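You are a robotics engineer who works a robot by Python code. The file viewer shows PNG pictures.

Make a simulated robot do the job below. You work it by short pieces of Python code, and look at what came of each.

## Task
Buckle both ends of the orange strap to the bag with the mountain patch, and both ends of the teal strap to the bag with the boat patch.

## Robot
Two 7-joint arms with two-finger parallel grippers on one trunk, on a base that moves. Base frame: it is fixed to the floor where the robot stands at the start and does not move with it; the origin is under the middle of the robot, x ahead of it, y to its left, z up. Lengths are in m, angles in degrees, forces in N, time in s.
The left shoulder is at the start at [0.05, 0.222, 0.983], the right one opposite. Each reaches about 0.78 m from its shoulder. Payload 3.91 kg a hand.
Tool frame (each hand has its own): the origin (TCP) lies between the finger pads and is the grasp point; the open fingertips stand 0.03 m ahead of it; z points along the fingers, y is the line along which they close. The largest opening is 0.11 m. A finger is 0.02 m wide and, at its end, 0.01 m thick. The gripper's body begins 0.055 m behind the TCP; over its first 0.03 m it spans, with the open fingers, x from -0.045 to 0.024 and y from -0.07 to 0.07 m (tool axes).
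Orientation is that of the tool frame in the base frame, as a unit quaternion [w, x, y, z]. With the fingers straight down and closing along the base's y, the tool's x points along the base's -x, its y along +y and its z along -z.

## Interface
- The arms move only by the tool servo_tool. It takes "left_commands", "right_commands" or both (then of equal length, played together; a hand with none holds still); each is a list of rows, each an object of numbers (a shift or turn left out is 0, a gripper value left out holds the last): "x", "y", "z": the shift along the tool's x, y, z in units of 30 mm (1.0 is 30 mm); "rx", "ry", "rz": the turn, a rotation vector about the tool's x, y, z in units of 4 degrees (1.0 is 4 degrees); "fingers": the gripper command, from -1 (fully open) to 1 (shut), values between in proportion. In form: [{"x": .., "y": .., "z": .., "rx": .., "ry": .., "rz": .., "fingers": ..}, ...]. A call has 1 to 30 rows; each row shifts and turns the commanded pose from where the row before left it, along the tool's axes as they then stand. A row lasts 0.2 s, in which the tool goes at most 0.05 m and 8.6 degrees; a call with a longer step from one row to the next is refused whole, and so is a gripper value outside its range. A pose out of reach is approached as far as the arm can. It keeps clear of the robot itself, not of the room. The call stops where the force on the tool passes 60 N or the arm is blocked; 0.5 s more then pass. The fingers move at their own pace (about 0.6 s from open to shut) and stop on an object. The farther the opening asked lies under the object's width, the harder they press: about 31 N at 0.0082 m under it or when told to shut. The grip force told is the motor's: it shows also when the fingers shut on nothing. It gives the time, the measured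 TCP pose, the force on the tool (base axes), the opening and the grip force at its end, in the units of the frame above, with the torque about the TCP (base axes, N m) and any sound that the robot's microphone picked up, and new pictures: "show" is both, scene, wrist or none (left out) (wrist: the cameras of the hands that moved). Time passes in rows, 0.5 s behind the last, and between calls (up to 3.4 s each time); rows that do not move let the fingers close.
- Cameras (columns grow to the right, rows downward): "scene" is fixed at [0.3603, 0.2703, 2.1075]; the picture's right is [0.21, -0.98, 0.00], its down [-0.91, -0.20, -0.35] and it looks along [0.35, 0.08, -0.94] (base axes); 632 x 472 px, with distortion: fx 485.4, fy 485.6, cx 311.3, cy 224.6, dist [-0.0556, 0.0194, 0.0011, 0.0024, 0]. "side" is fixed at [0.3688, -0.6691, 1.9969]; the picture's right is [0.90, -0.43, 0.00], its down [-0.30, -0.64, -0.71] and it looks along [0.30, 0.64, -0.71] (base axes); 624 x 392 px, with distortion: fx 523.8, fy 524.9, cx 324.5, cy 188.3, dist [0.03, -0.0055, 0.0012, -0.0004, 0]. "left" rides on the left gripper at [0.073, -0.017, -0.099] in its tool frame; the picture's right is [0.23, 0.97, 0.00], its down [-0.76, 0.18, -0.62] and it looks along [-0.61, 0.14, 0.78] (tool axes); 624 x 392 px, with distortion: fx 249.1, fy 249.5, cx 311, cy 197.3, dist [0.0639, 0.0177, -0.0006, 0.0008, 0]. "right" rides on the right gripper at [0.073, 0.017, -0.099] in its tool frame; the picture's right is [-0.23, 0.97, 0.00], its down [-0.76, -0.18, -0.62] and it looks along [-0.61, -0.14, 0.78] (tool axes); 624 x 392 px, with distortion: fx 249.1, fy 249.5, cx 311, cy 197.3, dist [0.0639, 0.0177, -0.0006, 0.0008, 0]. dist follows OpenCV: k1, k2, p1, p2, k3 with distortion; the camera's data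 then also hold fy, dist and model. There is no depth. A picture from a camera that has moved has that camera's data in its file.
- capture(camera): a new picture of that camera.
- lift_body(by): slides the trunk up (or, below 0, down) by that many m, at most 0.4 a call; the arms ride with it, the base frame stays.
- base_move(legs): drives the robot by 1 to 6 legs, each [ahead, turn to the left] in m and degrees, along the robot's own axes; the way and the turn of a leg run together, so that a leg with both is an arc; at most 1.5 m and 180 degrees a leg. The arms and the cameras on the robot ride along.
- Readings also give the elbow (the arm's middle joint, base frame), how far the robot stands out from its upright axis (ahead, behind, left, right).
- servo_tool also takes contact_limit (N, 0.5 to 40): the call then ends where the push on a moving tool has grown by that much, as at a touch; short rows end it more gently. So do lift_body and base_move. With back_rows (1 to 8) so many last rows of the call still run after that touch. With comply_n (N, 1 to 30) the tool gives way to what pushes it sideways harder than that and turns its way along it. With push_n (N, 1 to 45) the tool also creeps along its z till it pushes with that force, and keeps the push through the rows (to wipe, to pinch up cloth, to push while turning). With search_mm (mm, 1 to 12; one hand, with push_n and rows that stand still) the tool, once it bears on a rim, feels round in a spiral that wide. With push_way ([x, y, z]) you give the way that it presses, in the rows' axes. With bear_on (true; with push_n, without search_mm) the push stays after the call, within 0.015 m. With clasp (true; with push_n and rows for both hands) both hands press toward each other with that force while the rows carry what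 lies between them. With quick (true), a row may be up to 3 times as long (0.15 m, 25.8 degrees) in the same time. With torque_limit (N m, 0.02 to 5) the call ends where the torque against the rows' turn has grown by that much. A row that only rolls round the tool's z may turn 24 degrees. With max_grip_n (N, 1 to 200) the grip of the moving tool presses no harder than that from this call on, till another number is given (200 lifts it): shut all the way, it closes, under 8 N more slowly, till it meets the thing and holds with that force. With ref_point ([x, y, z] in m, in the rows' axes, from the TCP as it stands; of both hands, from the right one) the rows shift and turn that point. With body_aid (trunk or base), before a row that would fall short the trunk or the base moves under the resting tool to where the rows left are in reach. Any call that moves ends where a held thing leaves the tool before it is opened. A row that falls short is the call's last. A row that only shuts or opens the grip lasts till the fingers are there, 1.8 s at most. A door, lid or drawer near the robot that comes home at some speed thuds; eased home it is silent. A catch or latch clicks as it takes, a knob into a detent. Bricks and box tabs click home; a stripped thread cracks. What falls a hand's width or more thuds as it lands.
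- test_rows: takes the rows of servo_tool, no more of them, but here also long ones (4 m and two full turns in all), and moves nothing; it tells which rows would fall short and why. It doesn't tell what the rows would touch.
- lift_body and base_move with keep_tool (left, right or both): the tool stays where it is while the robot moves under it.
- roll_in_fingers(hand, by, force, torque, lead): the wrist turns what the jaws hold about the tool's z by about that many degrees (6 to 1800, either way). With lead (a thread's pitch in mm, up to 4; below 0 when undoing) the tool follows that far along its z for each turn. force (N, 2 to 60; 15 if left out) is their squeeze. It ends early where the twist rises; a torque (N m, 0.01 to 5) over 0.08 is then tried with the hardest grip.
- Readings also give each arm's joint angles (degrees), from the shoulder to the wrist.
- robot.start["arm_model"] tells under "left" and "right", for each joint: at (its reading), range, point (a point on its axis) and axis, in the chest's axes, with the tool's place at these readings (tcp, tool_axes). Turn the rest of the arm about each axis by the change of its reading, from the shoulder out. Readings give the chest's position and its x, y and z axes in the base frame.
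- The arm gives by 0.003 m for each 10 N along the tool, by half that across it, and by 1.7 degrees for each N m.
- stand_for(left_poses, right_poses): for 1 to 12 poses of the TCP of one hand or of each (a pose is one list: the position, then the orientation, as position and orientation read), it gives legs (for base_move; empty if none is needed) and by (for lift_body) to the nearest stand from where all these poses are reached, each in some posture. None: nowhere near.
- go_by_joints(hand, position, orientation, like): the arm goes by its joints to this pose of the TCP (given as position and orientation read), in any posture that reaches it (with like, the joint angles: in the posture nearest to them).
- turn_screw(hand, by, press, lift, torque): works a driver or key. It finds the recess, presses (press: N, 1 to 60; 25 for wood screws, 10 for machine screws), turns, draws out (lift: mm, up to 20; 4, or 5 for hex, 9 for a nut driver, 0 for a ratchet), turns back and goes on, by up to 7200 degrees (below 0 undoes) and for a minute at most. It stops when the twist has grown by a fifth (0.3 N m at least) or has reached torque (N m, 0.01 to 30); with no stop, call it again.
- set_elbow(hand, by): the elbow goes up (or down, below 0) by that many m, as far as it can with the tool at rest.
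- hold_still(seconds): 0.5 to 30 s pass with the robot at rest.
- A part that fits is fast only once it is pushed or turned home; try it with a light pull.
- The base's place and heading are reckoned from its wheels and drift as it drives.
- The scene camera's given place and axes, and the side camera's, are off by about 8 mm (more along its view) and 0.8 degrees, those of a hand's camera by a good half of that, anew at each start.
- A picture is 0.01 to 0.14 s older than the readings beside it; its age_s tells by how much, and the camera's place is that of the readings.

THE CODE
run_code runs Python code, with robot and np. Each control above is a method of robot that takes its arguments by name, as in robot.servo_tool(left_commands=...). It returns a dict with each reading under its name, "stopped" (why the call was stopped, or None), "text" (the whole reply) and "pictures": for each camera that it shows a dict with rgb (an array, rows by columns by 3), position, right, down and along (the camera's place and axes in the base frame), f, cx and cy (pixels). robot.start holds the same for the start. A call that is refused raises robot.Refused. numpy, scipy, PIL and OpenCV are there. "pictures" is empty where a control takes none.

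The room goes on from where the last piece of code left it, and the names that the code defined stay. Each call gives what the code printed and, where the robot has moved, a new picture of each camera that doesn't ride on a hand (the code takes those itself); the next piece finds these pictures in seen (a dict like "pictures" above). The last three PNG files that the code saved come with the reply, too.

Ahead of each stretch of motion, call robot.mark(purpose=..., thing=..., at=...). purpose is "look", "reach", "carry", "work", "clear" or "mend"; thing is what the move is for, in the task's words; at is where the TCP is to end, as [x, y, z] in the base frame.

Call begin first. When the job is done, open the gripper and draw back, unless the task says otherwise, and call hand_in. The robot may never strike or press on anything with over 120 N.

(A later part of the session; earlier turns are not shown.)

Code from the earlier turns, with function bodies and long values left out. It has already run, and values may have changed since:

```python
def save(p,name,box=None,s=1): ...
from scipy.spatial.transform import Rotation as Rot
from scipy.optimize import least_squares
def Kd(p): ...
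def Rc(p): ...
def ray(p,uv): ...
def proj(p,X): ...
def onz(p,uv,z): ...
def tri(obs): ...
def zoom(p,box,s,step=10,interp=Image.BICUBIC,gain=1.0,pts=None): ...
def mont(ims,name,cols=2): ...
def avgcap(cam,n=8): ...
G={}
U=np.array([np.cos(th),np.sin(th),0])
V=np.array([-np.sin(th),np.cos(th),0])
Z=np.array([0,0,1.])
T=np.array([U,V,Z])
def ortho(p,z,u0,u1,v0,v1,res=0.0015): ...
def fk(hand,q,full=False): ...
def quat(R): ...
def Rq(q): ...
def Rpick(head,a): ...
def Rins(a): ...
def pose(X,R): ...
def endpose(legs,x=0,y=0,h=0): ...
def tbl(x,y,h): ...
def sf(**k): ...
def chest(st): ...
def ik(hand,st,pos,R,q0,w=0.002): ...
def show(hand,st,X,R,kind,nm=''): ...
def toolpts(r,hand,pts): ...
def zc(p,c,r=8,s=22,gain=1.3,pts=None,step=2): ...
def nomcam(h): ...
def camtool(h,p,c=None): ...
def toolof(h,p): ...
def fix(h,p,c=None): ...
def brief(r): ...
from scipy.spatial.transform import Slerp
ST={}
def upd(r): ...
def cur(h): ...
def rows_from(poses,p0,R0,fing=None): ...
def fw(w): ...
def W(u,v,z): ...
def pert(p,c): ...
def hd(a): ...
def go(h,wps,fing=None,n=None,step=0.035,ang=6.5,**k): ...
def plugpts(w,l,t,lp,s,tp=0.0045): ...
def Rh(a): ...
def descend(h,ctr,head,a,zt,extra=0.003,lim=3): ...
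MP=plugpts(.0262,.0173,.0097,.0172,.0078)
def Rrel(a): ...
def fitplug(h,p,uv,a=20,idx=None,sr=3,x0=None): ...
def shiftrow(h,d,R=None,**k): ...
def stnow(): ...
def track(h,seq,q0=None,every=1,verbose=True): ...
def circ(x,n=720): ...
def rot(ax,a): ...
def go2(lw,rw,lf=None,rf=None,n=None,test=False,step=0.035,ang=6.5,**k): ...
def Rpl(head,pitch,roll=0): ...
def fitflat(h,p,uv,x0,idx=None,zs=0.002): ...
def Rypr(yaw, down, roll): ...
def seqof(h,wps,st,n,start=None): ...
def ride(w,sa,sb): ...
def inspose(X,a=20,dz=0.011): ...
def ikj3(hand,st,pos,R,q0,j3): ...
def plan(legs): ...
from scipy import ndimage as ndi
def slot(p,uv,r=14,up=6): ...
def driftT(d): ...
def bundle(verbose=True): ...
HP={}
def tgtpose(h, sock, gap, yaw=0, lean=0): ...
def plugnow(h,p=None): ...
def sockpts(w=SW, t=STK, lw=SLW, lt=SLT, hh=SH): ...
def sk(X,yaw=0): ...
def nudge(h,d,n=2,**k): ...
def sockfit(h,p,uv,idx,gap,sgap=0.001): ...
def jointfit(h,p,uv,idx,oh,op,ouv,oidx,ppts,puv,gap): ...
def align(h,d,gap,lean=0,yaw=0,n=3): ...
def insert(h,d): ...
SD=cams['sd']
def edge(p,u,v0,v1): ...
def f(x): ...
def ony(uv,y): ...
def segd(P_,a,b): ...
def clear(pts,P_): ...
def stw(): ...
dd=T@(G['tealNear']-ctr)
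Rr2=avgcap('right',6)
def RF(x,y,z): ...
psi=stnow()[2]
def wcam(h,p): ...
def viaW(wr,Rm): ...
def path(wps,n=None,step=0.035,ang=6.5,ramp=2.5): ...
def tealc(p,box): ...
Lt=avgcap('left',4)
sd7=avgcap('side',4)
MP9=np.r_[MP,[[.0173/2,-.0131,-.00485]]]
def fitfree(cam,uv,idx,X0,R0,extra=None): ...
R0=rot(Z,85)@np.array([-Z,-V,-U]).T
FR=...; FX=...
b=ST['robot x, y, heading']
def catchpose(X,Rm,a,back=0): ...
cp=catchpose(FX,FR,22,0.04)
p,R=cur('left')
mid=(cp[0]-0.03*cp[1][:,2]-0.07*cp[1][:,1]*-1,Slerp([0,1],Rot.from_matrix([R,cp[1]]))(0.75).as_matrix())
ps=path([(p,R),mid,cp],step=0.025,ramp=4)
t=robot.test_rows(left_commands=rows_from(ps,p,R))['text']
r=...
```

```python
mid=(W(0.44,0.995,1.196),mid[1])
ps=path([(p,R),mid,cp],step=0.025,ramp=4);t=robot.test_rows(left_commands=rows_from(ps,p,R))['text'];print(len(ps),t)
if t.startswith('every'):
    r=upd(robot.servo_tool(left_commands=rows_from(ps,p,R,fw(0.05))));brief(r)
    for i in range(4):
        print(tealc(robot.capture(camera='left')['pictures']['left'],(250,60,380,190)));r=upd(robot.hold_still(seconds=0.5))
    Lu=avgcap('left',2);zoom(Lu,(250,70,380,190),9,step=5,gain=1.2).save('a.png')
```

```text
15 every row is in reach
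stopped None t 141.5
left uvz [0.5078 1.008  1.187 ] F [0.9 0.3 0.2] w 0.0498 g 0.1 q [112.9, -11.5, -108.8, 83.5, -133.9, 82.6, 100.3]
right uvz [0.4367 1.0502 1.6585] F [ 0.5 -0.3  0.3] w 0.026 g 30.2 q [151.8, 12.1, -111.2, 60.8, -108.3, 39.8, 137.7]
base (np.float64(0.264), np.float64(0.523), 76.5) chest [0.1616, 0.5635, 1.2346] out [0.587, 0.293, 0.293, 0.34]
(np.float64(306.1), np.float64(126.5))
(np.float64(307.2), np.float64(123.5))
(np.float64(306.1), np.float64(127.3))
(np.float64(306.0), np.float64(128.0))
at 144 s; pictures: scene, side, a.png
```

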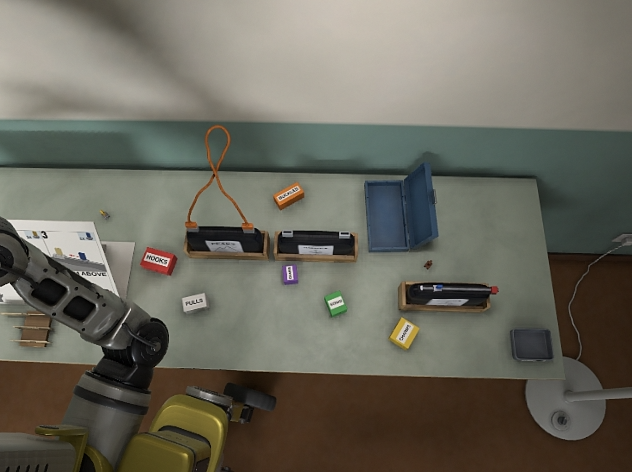

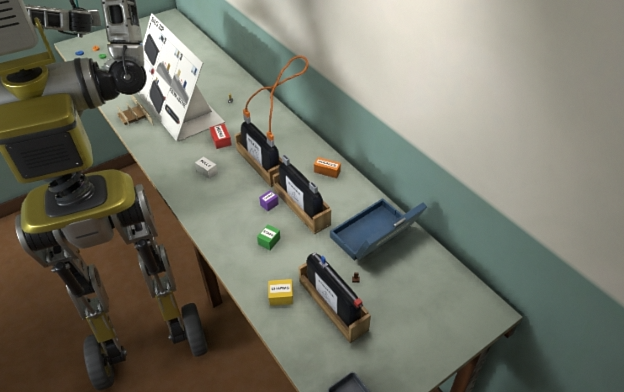

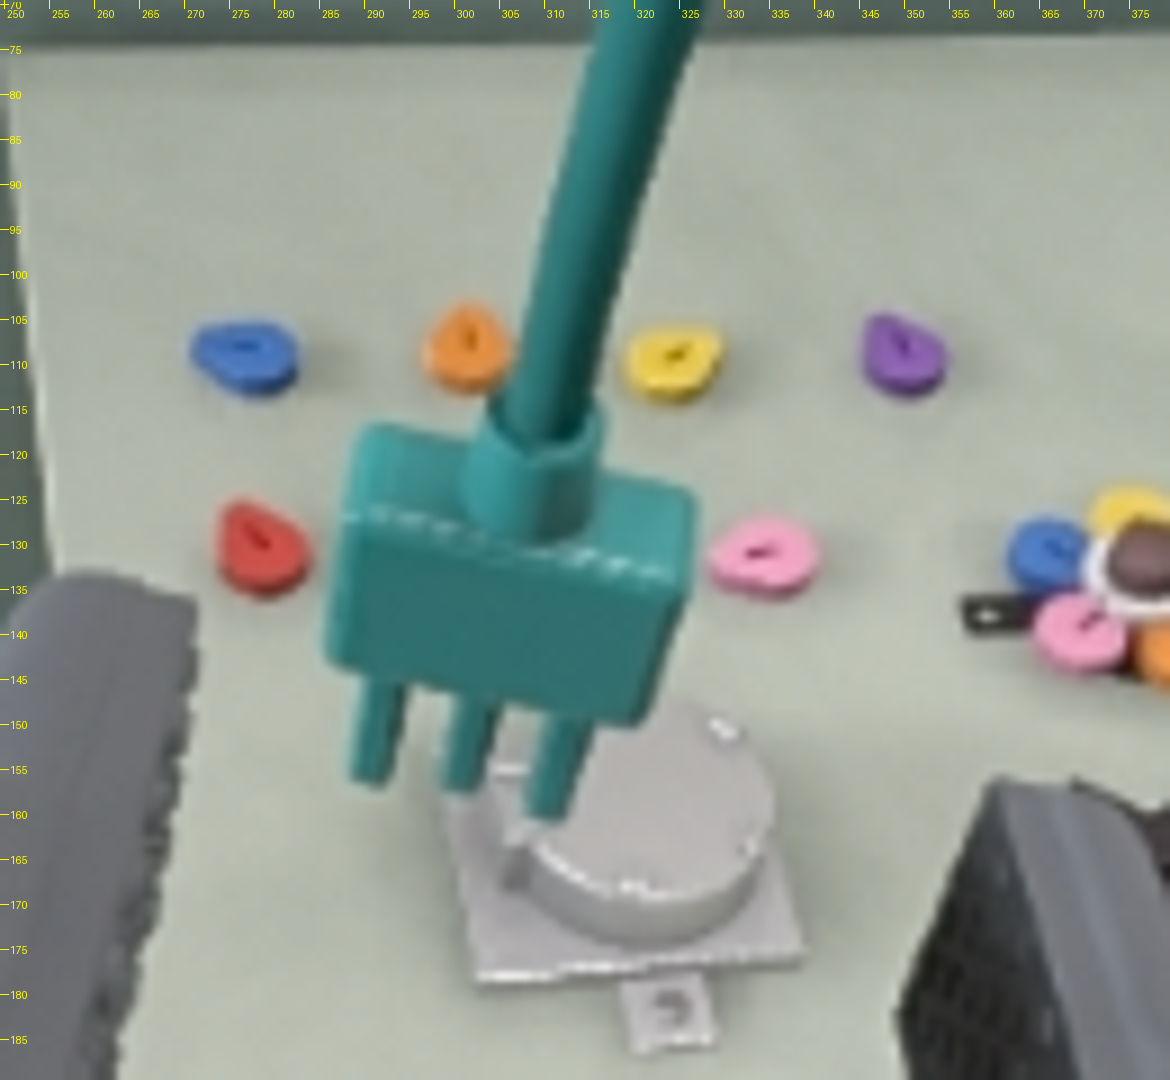

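```python
FX2,FR2=fitfree(fix('left',Lu),[(287.3,126),(326.3,135),(321,151.2),(285,143.6),(289.3,115.6),(327.3,124.4),(290.7,157.2),(310.3,161.2)],list(range(8)),FX,FR)
print('change mm',(FR.T@(FX2-FX)*1000).round(1),np.degrees(FR.T@Rot.from_matrix(FR2@FR.T).as_rotvec()).round(1))
FRm=Slerp([0,1],Rot.from_matrix([FR,FR2]))(0.6).as_matrix()
cp=catchpose(FX2,FRm,22);p,R=cur('left')
r=upd(robot.servo_tool(left_commands=rows_from(path([(p,R),cp],6,ramp=3),p,R,fw(0.04))));brief(r)
for i in range(3):
    print(tealc(robot.capture(camera='left')['pictures']['left'],(250,120,380,210)));r=upd(robot.hold_still(seconds=0.5))
Lv=avgcap('left',1);zoom(Lv,(255,110,375,205),10,step=5,gain=1.2).save('a.png')
```

```text
pos [0.5158 1.0707 1.1635] prongs [-0.061  0.041 -0.997] width [ 0.959 -0.274 -0.07 ] face [-0.276 -0.961 -0.022] rms 0.16 [0.2 1.4 1.4] [1.  0.7 1.1]
change mm [-1.4 -3.6  0.7] [2.3 0.7 2.4]
stopped None t 149.1
left uvz [0.51   1.0481 1.1777] F [ 0.4 -0.2 -0.2] w 0.0397 g 0.0 q [109.8, -9.8, -110.6, 78.0, -137.0, 75.2, 98.3]
right uvz [0.4365 1.0501 1.6585] F [ 0.1  0.3 -0.1] w 0.026 g 31.5 q [151.8, 12.1, -111.2, 60.8, -108.3, 39.8, 137.7]
base (np.float64(0.264), np.float64(0.523), 76.5) chest [0.1615, 0.5635, 1.2346] out [0.6, 0.293, 0.293, 0.339]
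(np.float64(316.5), np.float64(148.6))
(np.float64(316.4), np.float64(148.5))
(np.float64(316.9), np.float64(148.3))
at 151 s; pictures: scene, side, a.png
```

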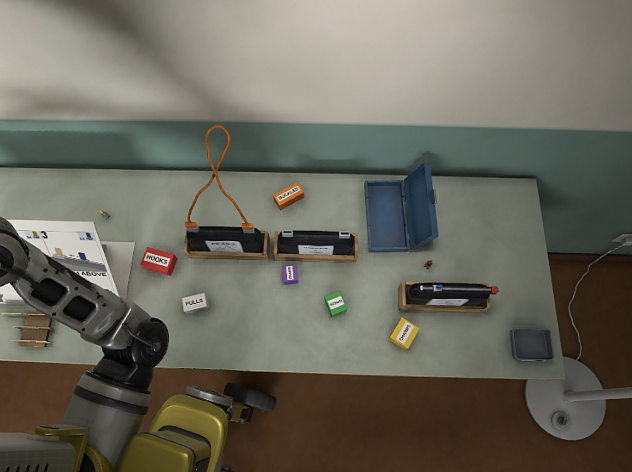

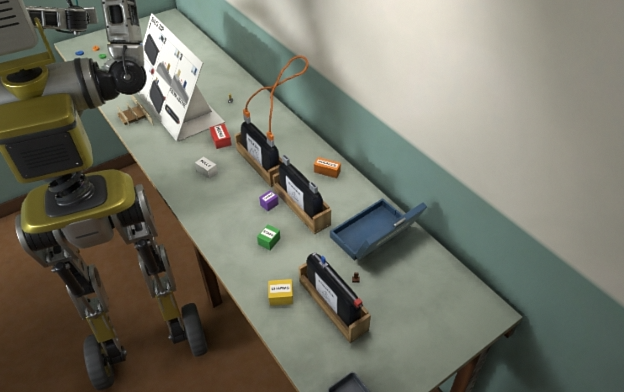

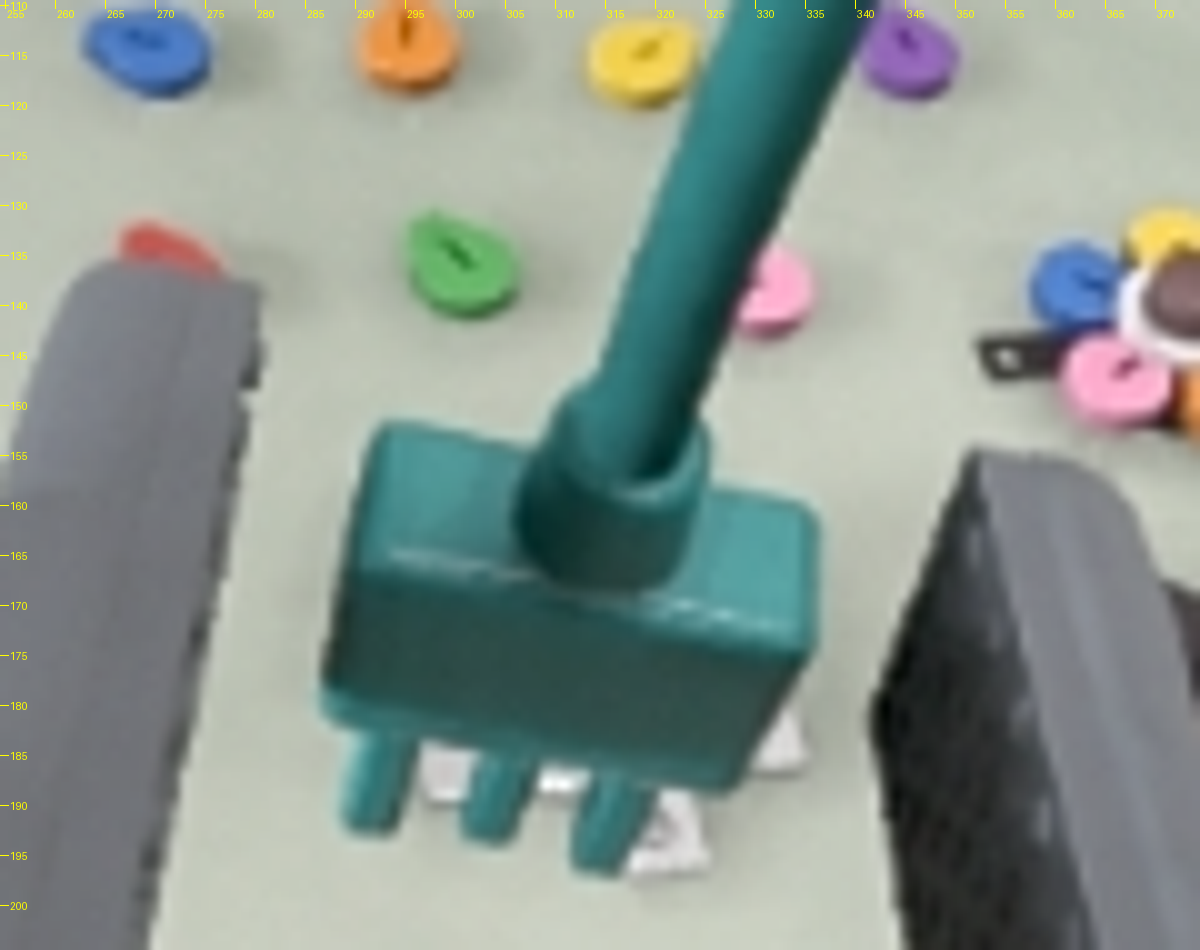

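```python
pp,RR=fitplug('left',Lv,[(289,164.3),(336,174.4),(327.3,189.8),(286,181.3),(291.7,150.6),(336.8,160.2),(291.3,193.2),(314.3,197.3)],a=22,sr=4)
off=Rrel(22).T@(pp-[0,0,.03]);print(off)
dT=Rrel(22)@np.array([np.clip(off[0]-0.003,-.003,.003),off[1],0])
if 0.002<off[2]<0.012 and abs(off[1])<0.004:
    row=dict(x=float(dT[0]/.03),y=float(dT[1]/.03),z=float(dT[2]/.03),fingers=fw(0.033))
    r=upd(robot.servo_tool(left_commands=[row,dict(fingers=fw(0.029)),dict(fingers=fw(0.025)),dict(fingers=1.0),dict(fingers=1.0)]));brief(r)
    Lw_=avgcap('left',4);zoom(Lw_,(255,110,375,205),10,step=5,gain=1.2).save('a.png')
```

```text
plug in tool mm [-5.  -0.  26.8] from tip, plug axes [ 3.4 -0.   4.9] rot [1.1 0.2 1.1] rms 0.2 sig [0.6 0.2 1. ] [0.6 0.6 0.5]
[ 3.42154113e-03 -2.29169290e-05  4.87701717e-03]
stopped None t 152.2
left uvz [0.5099 1.0483 1.1776] F [ 0.6 -0.2  0.6] w 0.0259 g 30.7 q [109.8, -9.8, -110.6, 78.0, -137.0, 75.2, 98.4]
right uvz [0.4365 1.0501 1.6585] F [-0.1  0.3  0.1] w 0.026 g 31.2 q [151.8, 12.1, -111.2, 60.8, -108.3, 39.8, 137.7]
base (np.float64(0.264), np.float64(0.523), 76.5) chest [0.1615, 0.5635, 1.2346] out [0.6, 0.293, 0.293, 0.339]
at 152 s; pictures: scene, side, a.png
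```

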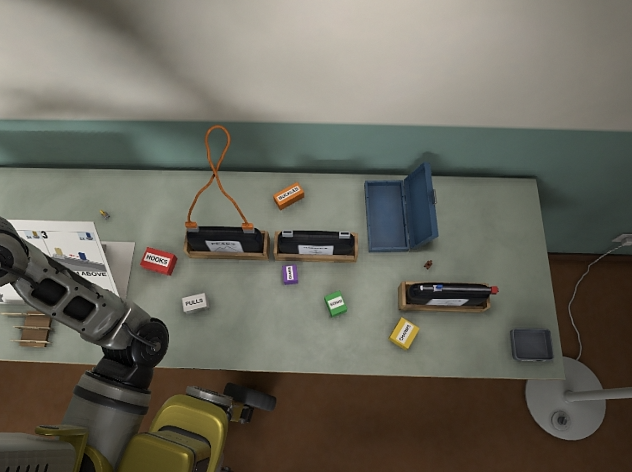

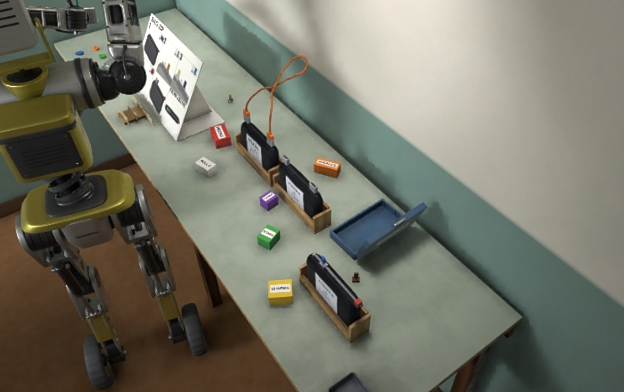

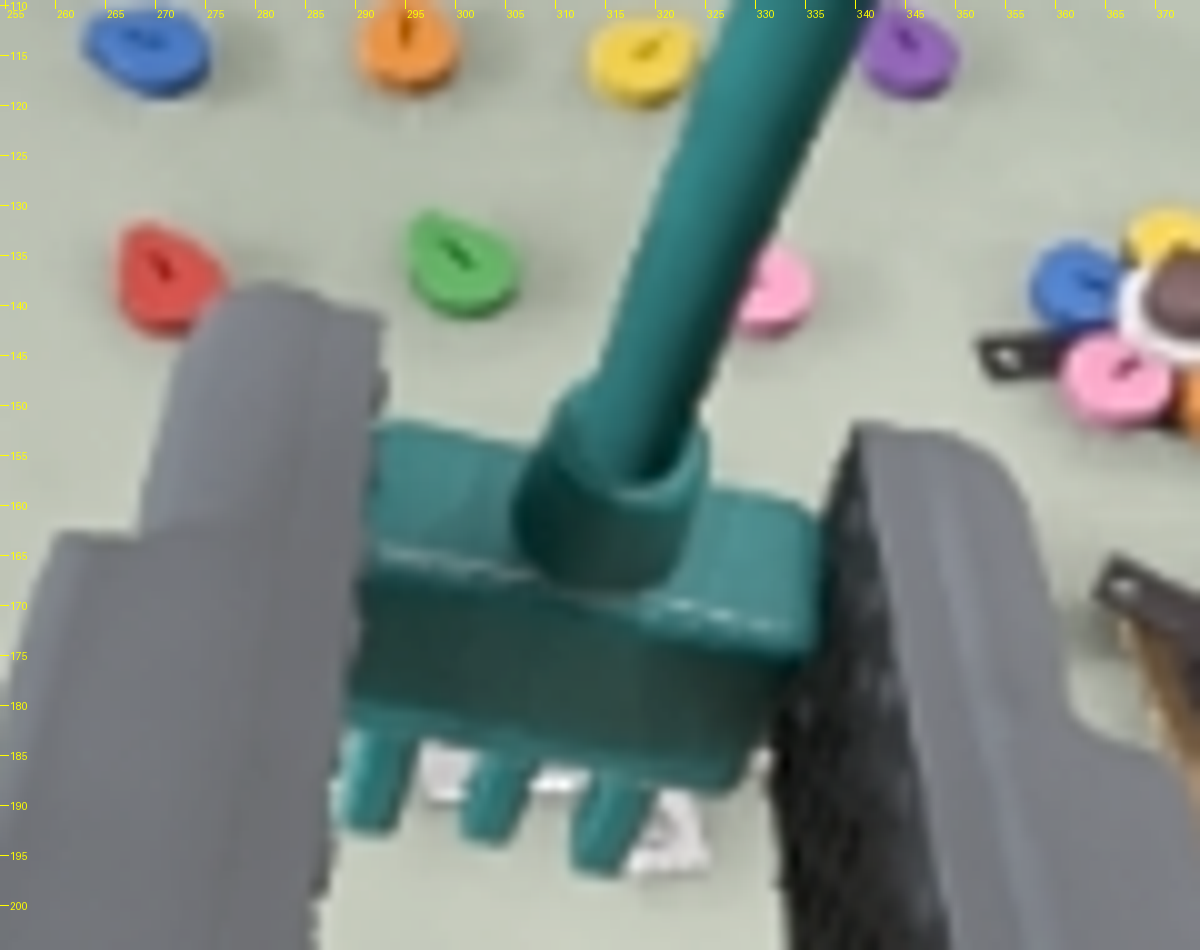

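```python
HP['left']=fitplug('left',Lw_,[(336,174.4),(327.3,189.8),(291.7,150.6),(336.8,160.2),(291,193.2),(314.3,197.3)],a=22,idx=[1,2,4,5,6,7],sr=1.5)
Rt_=avgcap('right',6);zoom(Rt_,(255,120,365,210),11,step=5,gain=1.2).save('a.png')
HP['right']=fitplug('right',Rr2,[(283.3,162.5),(291,185),(284.5,151.3),(329,142.5),(306.3,201),(330.5,196.8)],a=5,idx=[0,3,4,5,6,7],sr=0.6)
for sB in [(0.18,0.16,5,1.10),(0.18,0.16,5,1.0),(0.18,0.16,5,0.94),(0.18,0.2,0,0.97)]:
    for h,k in(('left','B2'),('right','B1')):
        out=[]
        for j3 in (-100,-120,-135):
            q,e,pts=ikj3(h,sB,*tgtpose(h,G[k],-0.017),[95,10,j3,80,-150,60,100],j3);out.append((q.round(0).astype(int).tolist(),float(round(pts[3][2],2))))
        print(sB,h,out)
```

```text
plug in tool mm [-4.8 -0.1 26.4] from tip, plug axes [ 3.2 -0.1  5.1] rot [0.5 0.4 0.7] rms 0.21 sig [0.7 0.3 1.2] [0.8 0.7 0.5]
plug in tool mm [-3.3 -0.4 27.9] from tip, plug axes [ 3.1 -0.4  2.4] rot [ 0.   0.  -0.4] rms 0.36 sig [0.6 0.2 0.9] [0.5 0.5 0.4]
(0.18, 0.16, 5, 1.1) left [([91, 0, -100, 75, -156, 68, 91], 1.1), ([105, -5, -120, 75, -143, 60, 106], 1.17), ([115, -12, -135, 75, -133, 52, 117], 1.21)]
(0.18, 0.16, 5, 1.1) right [([81, -4, -100, 69, -182, 78, 101], 1.05), ([95, -9, -120, 69, -164, 77, 116], 1.11), ([104, -16, -135, 69, -151, 72, 127], 1.15)]
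(0.18, 0.16, 5, 1.0) left [([105, 0, -100, 75, -141, 68, 86], 1.08), ([120, -5, -120, 75, -126, 56, 98], 1.14), ([129, -12, -135, 75, -115, 46, 106], 1.17)]
(0.18, 0.16, 5, 1.0) right [([96, -3, -100, 73, -168, 79, 97], 1.03), ([110, -8, -120, 73, -150, 74, 112], 1.09), ([120, -16, -135, 73, -137, 66, 123], 1.13)]
(0.18, 0.16, 5, 0.94) left [([113, -1, -100, 71, -131, 67, 81], 1.05), ([127, -6, -120, 71, -115, 54, 90], 1.11), ([136, -13, -135, 71, -102, 43, 95], 1.14)]
(0.18, 0.16, 5, 0.94) right [([105, -3, -100, 72, -159, 78, 94], 1.01), ([119, -8, -120, 72, -142, 70, 108], 1.07), ([129, -16, -135, 72, -129, 61, 118], 1.11)]
(0.18, 0.2, 0, 0.97) left [([109, -1, -100, 72, -136, 71, 85], 1.06), ([123, -6, -120, 72, -120, 59, 95], 1.12), ([132, -13, -135, 72, -107, 48, 101], 1.15)]
(0.18, 0.2, 0, 0.97) right [([101, -2, -100, 76, -164, 76, 96], 1.02), ([116, -7, -120, 76, -148, 69, 112], 1.09), ([126, -15, -135, 76, -136, 61, 123], 1.13)]
at 152 s; pictures: a.png
```

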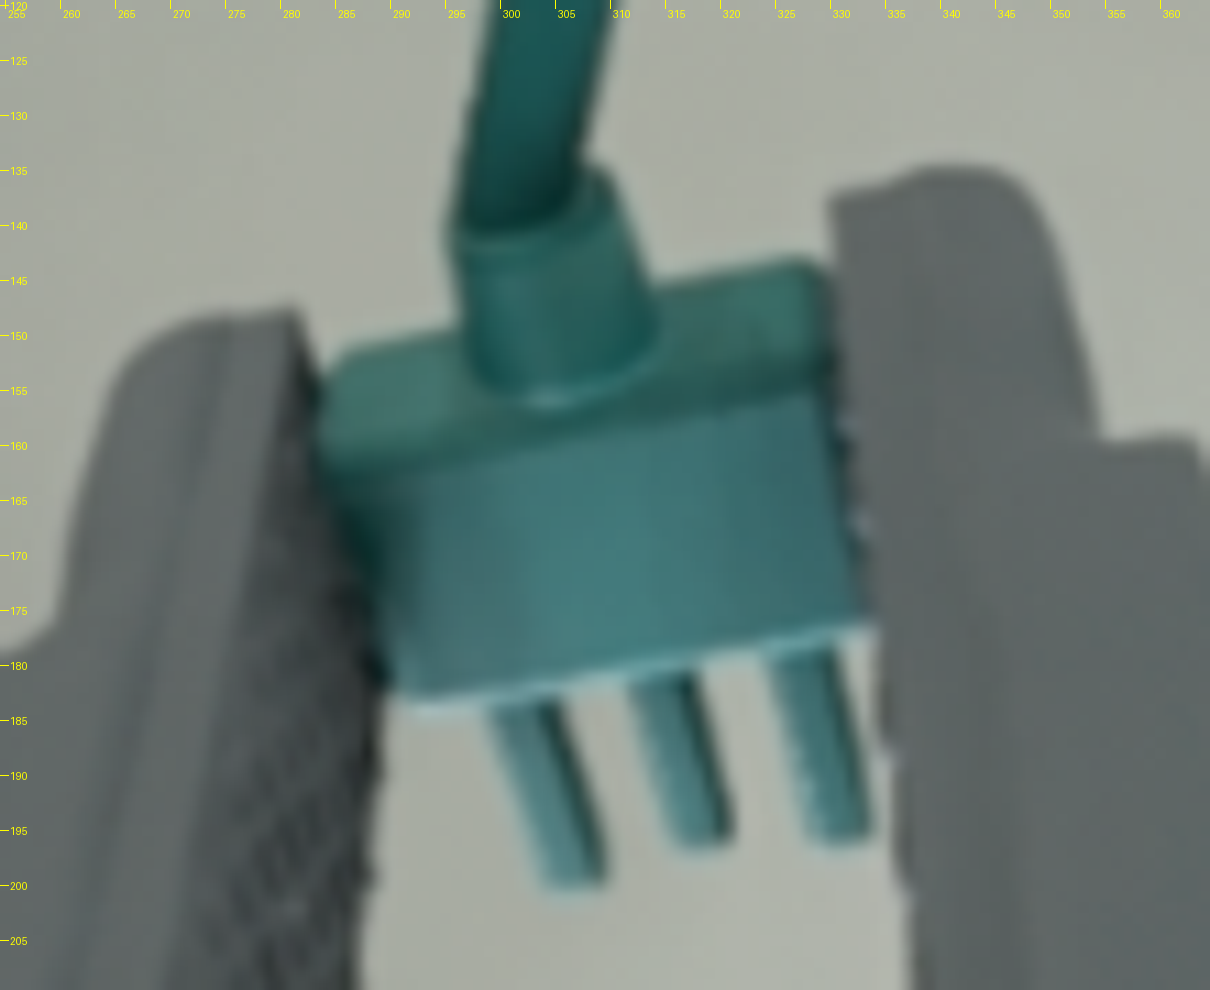

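```python
lw=[(RF(0.53,-0.06,1.33),Rypr(psi-3,30,0))];rw=[(RF(0.52,-0.02,1.595),Rypr(psi+6,15,48))]
go2(lw,rw,test=True,step=0.025,ang=5)
legs=[[-0.32,2],[-0.04,-76]];print(plan(legs),'world = odo +',dd)
robot.mark(purpose='carry',thing='teal strap to the bag with the boat patch',at=[float(x) for x in G['B2']-dd@T+W(-0.03,0,0.06)])
r=go2(lw,rw,step=0.025,ang=5)
Lx=avgcap('left',1);Rx=avgcap('right',1)
mont([zoom(Lx,(0,0,624,300),1,step=50),zoom(Rx,(0,0,624,300),1,step=50)],'b.png',2)
```

```text
10 every row is in reach
[(0.194, 0.211, 78.5), (0.166, 0.187, 2.5)] world = odo + [ 0.02415588 -0.00748428  0.        ]
stopped None t 154.7
left uvz [0.4436 1.0232 1.3295] F [-0.9 -0.8 -0.2] w 0.0259 g 30.3 q [124.3, 5.8, -93.7, 86.2, -115.1, 80.1, 81.3]
right uvz [0.4034 1.0233 1.5944] F [-0.3 -0.5 -0.2] w 0.026 g 30.9 q [153.3, 6.9, -106.6, 58.0, -86.8, 63.6, 97.7]
base (np.float64(0.264), np.float64(0.523), 76.5) chest [0.1633, 0.5638, 1.2358] out [0.56, 0.293, 0.293, 0.31]
left miss [-0.7  0.2  0.3] 0.1 elb [0.11 0.87 1.4 ]
right miss [-1.  -0.3 -1.3] 0.5 elb [0.54 0.65 1.5 ]
at 155 s; pictures: scene, side, b.png
```

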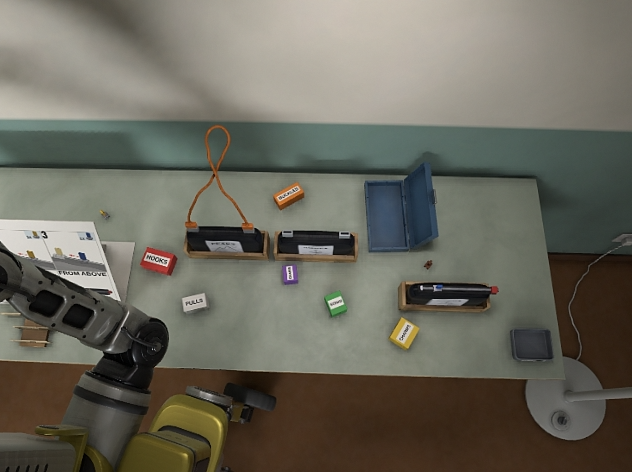

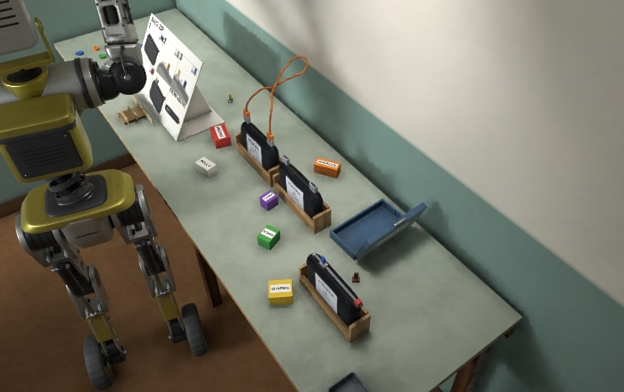

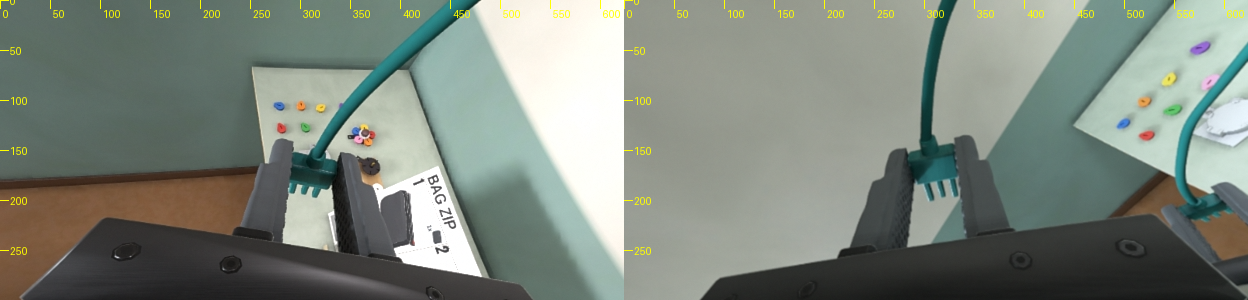

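```python
r=upd(robot.base_move(legs=legs));brief(r)
Ly=avgcap('left',4);Ry=avgcap('right',4)
mont([zoom(Ly,(0,0,624,300),2,step=50),zoom(Ry,(0,0,624,300),2,step=50)],'b.png',1)
for h,p_ in(('left',Ly),('right',Ry)): print(h,[proj(wcam(h,p_),G[k]).round(0) for k in('M2','B1','B2')])
```

```text
stopped None t 161.3
left uvz [0.6976 0.1596 1.3294] F [ 0.5 -0.3 -0.3] w 0.0259 g 30.8 q [124.1, 6.2, -93.5, 86.5, -115.0, 79.8, 81.3]
right uvz [0.687  0.1967 1.595 ] F [ 0.4 -1.1 -0.1] w 0.026 g 30.3 q [153.3, 6.6, -106.7, 57.7, -86.9, 63.9, 98.0]
base (np.float64(0.17), np.float64(0.187), 3.0) chest [0.1306, 0.2136, 1.2343] out [0.559, 0.293, 0.293, 0.308]
left [array([[155., 190.]]), array([[212., 200.]]), array([[286., 213.]])]
right [array([[485., 257.]]), array([[533., 239.]]), array([[637., 203.]])]
at 162 s; pictures: scene, side, b.png
```

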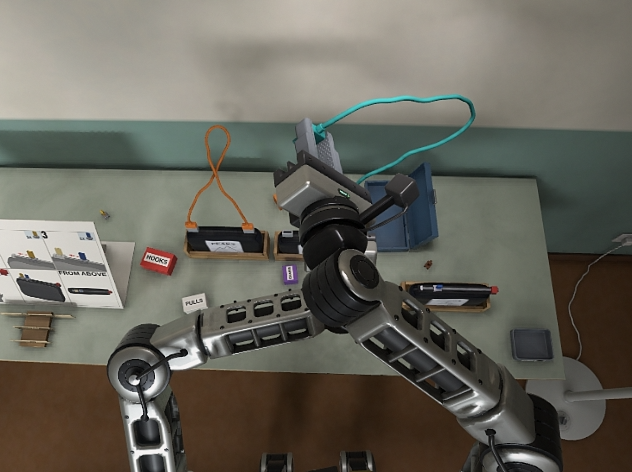

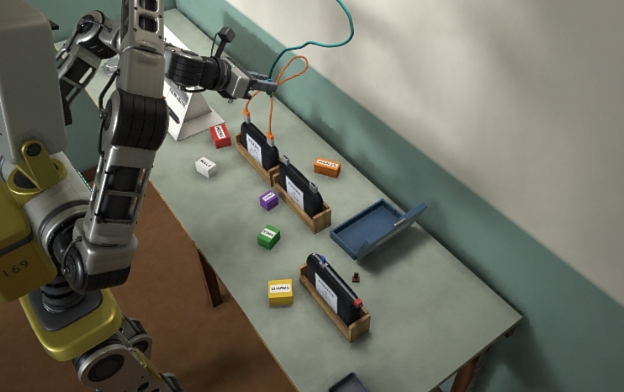

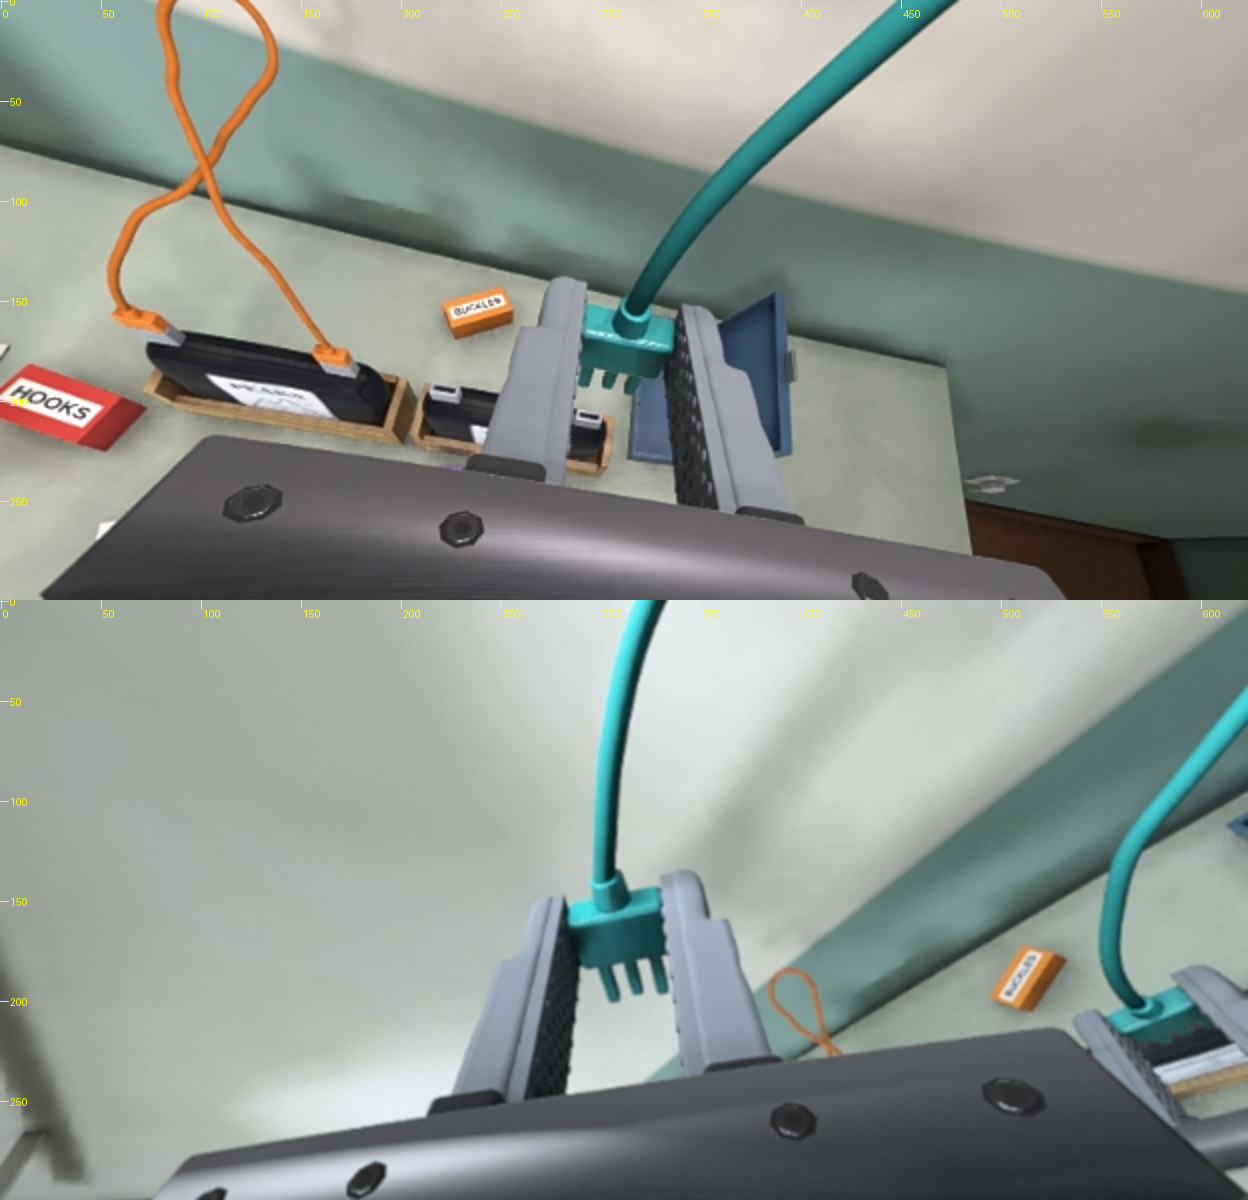

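```python
b1=slot(Ly,(222,194));b2=slot(Ly,(294,208));print(b1,b2)
fy=fix('left',Ly);print([(T@onz(fy,b,0.959)).round(4) for b in (b1,b2)])
r=upd(robot.lift_body(by=-0.255));brief(r)
Lz=avgcap('left',6);Rz=avgcap('right',4)
mont([zoom(Lz,(0,0,624,300),2,step=50),zoom(Rz,(0,0,624,300),2,step=50)],'b.png',1)
print([proj(fix('left',Lz),onz(fy,b,0.959)).round(0) for b in (b1,b2)])
```

```text
(np.float64(222.03), np.float64(194.15)) (np.float64(294.31), np.float64(207.63))
[array([0.8169, 0.2744, 0.959 ]), array([0.8158, 0.1311, 0.959 ])]
stopped None t 166.8
left uvz [0.6973 0.1592 1.0753] F [-0.2  0.4  0.4] w 0.0259 g 30.5 q [124.0, 6.3, -93.5, 86.8, -115.2, 79.9, 81.6]
right uvz [0.6873 0.1964 1.3398] F [ 0.5 -0.1 -0.1] w 0.026 g 30.9 q [153.4, 6.9, -106.7, 58.5, -87.2, 63.9, 98.5]
base (np.float64(0.17), np.float64(0.188), 3.0) chest [0.13, 0.2145, 0.9824] out [0.559, 0.293, 0.293, 0.31]
[array([[189., 103.]]), array([[326., 137.]])]
at 167 s; pictures: scene, side, b.png
```

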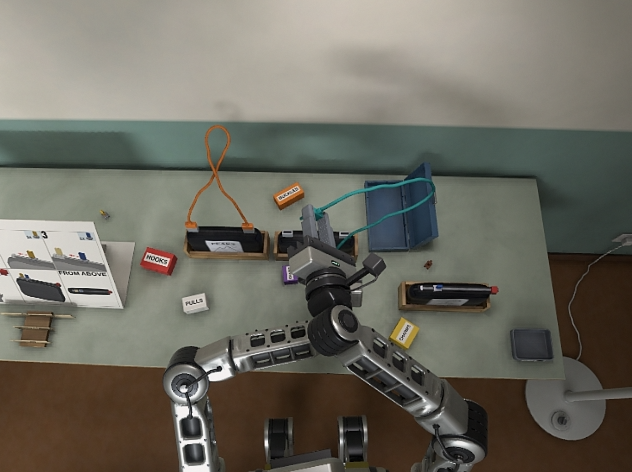

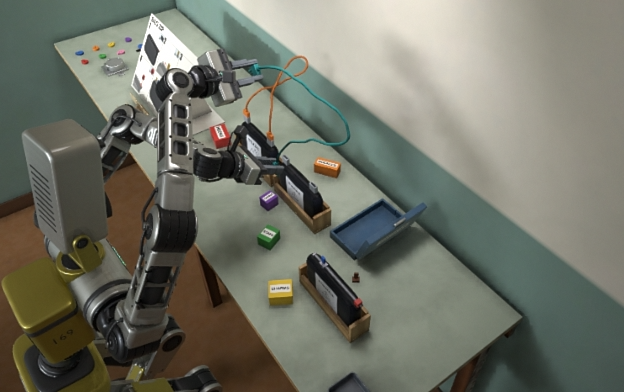

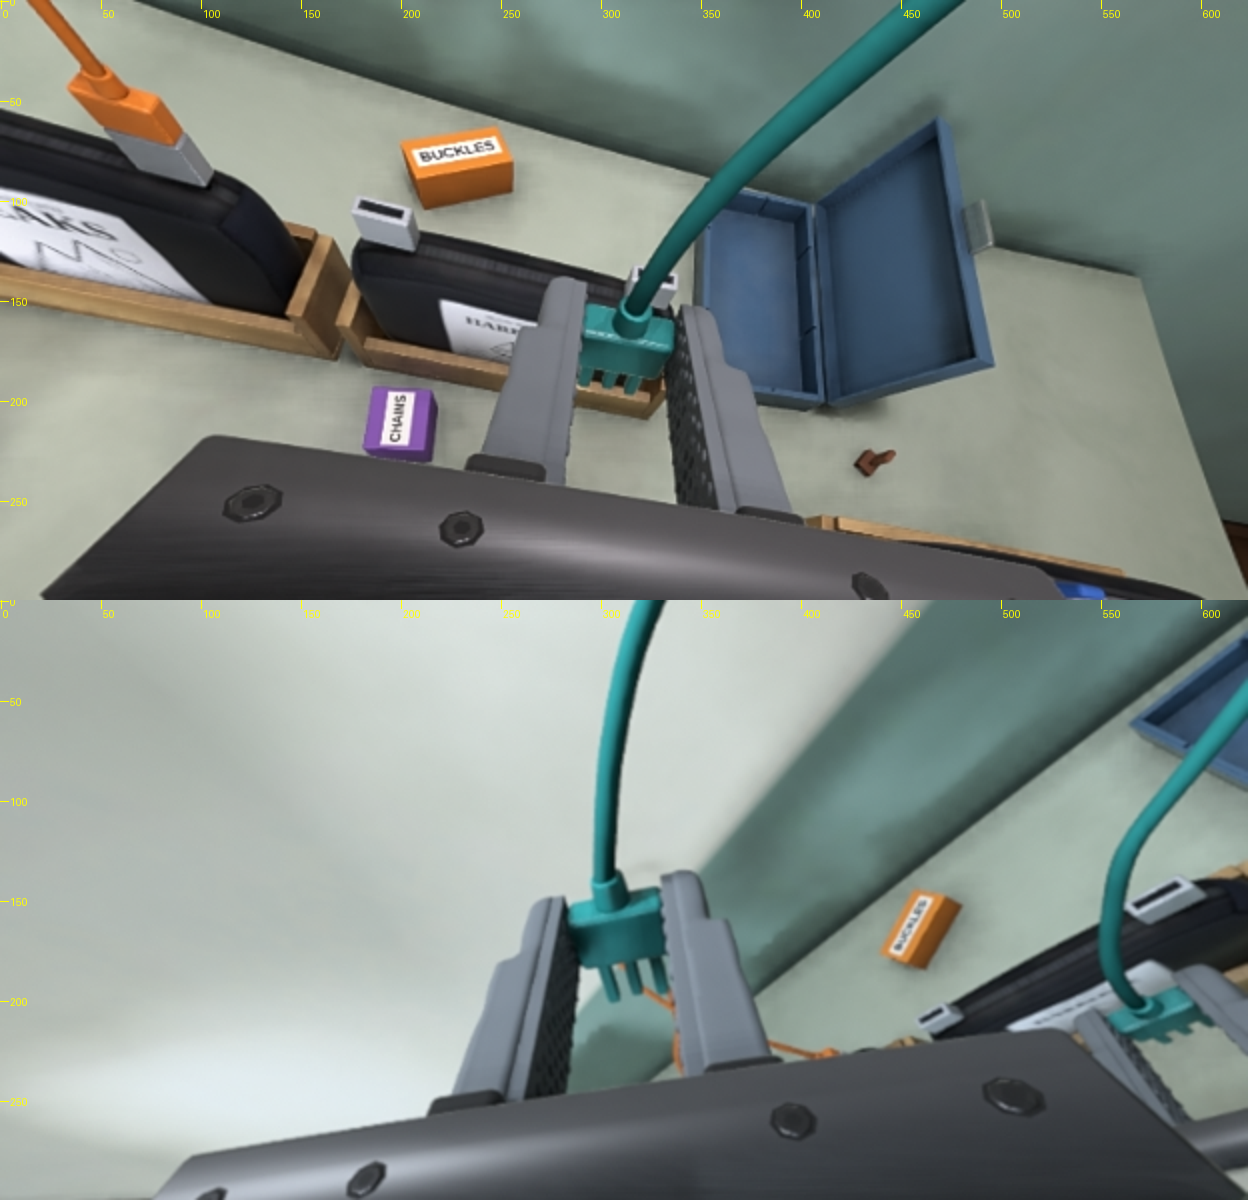

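```python
fz=fix('left',Lz);frz=fix('right',Rz)
b1z=slot(Lz,(189,103),r=20);b1r=slot(Rz,(467,207),r=14);b2r=slot(Rz,(581,145),r=24);print(b1z,b1r,b2r)
B1o,e=tri([(fy,b1),(fz,b1z),(frz,b1r)]);B2o,e2=tri([(fy,b2),(frz,b2r)]);print(T@B1o,e,T@B2o,e2)
B1o=onz(fz,b1z,0.959);dv=onz(fy,b2,0.959)-onz(fy,b1,0.959);B2o=B1o+dv;YAW=np.degrees(np.arctan2(dv@U,-dv@V));print(T@B1o,T@B2o,YAW)
tl=tgtpose('left',B2o,0.010,YAW)
lw=[(tl[0]+0.022*Z-0.018*U+0.005*V,rot(V,3)@tl[1]),tl]
rw=[(W(0.77,0.235,1.245),Rypr(3,25,38))]
go2(lw,rw,test=True,step=0.02,ang=4)
o=track('right',[(stnow(),*rw[0])]);o=track('left',[(stnow(),*tl)])
robot.mark(purpose='carry',thing='second end of the teal strap to the boat bag socket',at=[float(x) for x in tl[0]])
r=go2(lw,rw,step=0.02,ang=4)
L_a=avgcap('left',6);R_a=avgcap('right',6)
mont([zoom(L_a,(0,0,624,300),2,step=50),zoom(R_a,(0,0,624,300),2,step=50)],'a.png',1)
c_=proj(fix('right',R_a),B2o)[0].astype(int);print(c_)
mont([zoom(L_a,(278,175,330,227),14,step=5,gain=1.2),zoom(R_a,(c_[0]-26,c_[1]-26,c_[0]+26,c_[1]+26),14,step=5,gain=1.2)],'b.png')
```

```text
(np.float64(190.02), np.float64(104.26)) (np.float64(465.2), np.float64(207.29)) (np.float64(577.96), np.float64(147.03))
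[0.81697641 0.27481936 0.95781827] [0.0004, 0.0012, 0.0015] [0.81522853 0.13152382 0.95948478] [0.0005, 0.0005]
[0.81623721 0.27306782 0.959     ] [0.81508421 0.12984213 0.959     ] -0.46123500439789716
9 every row is in reach
right [0.17 0.19 3.   0.98] e0.000 [ 139.   -7. -110.   40.  -86.   67.   86.] elb [0.42 0.03 1.2 ] wr [0.6  0.23 1.33]
left [0.17 0.19 3.   0.98] e0.000 [ 113.   -5. -103.   68. -130.   66.   84.] elb [0.48 0.38 1.09] wr [0.62 0.13 1.08]
stopped None t 169.8
left uvz [0.7911 0.1301 1.0089] F [-1.   0.8  0.4] w 0.0259 g 30.7 q [112.7, -4.1, -102.4, 68.4, -131.0, 66.7, 83.7]
right uvz [0.7705 0.2367 1.2455] F [-0.7  1.1 -1.1] w 0.026 g 31.2 q [138.8, -7.9, -109.7, 37.6, -86.6, 66.7, 85.5]
base (np.float64(0.17), np.float64(0.188), 3.0) chest [0.1299, 0.2145, 0.9823] out [0.652, 0.293, 0.293, 0.293]
left miss [-1.5  0.2 -0.4] 0.1 elb [0.48 0.38 1.09]
right miss [0.1 0.3 0.7] 0.3 elb [0.42 0.04 1.2 ]
[549 154]
at 171 s; pictures: scene, side, a.png, b.png
```

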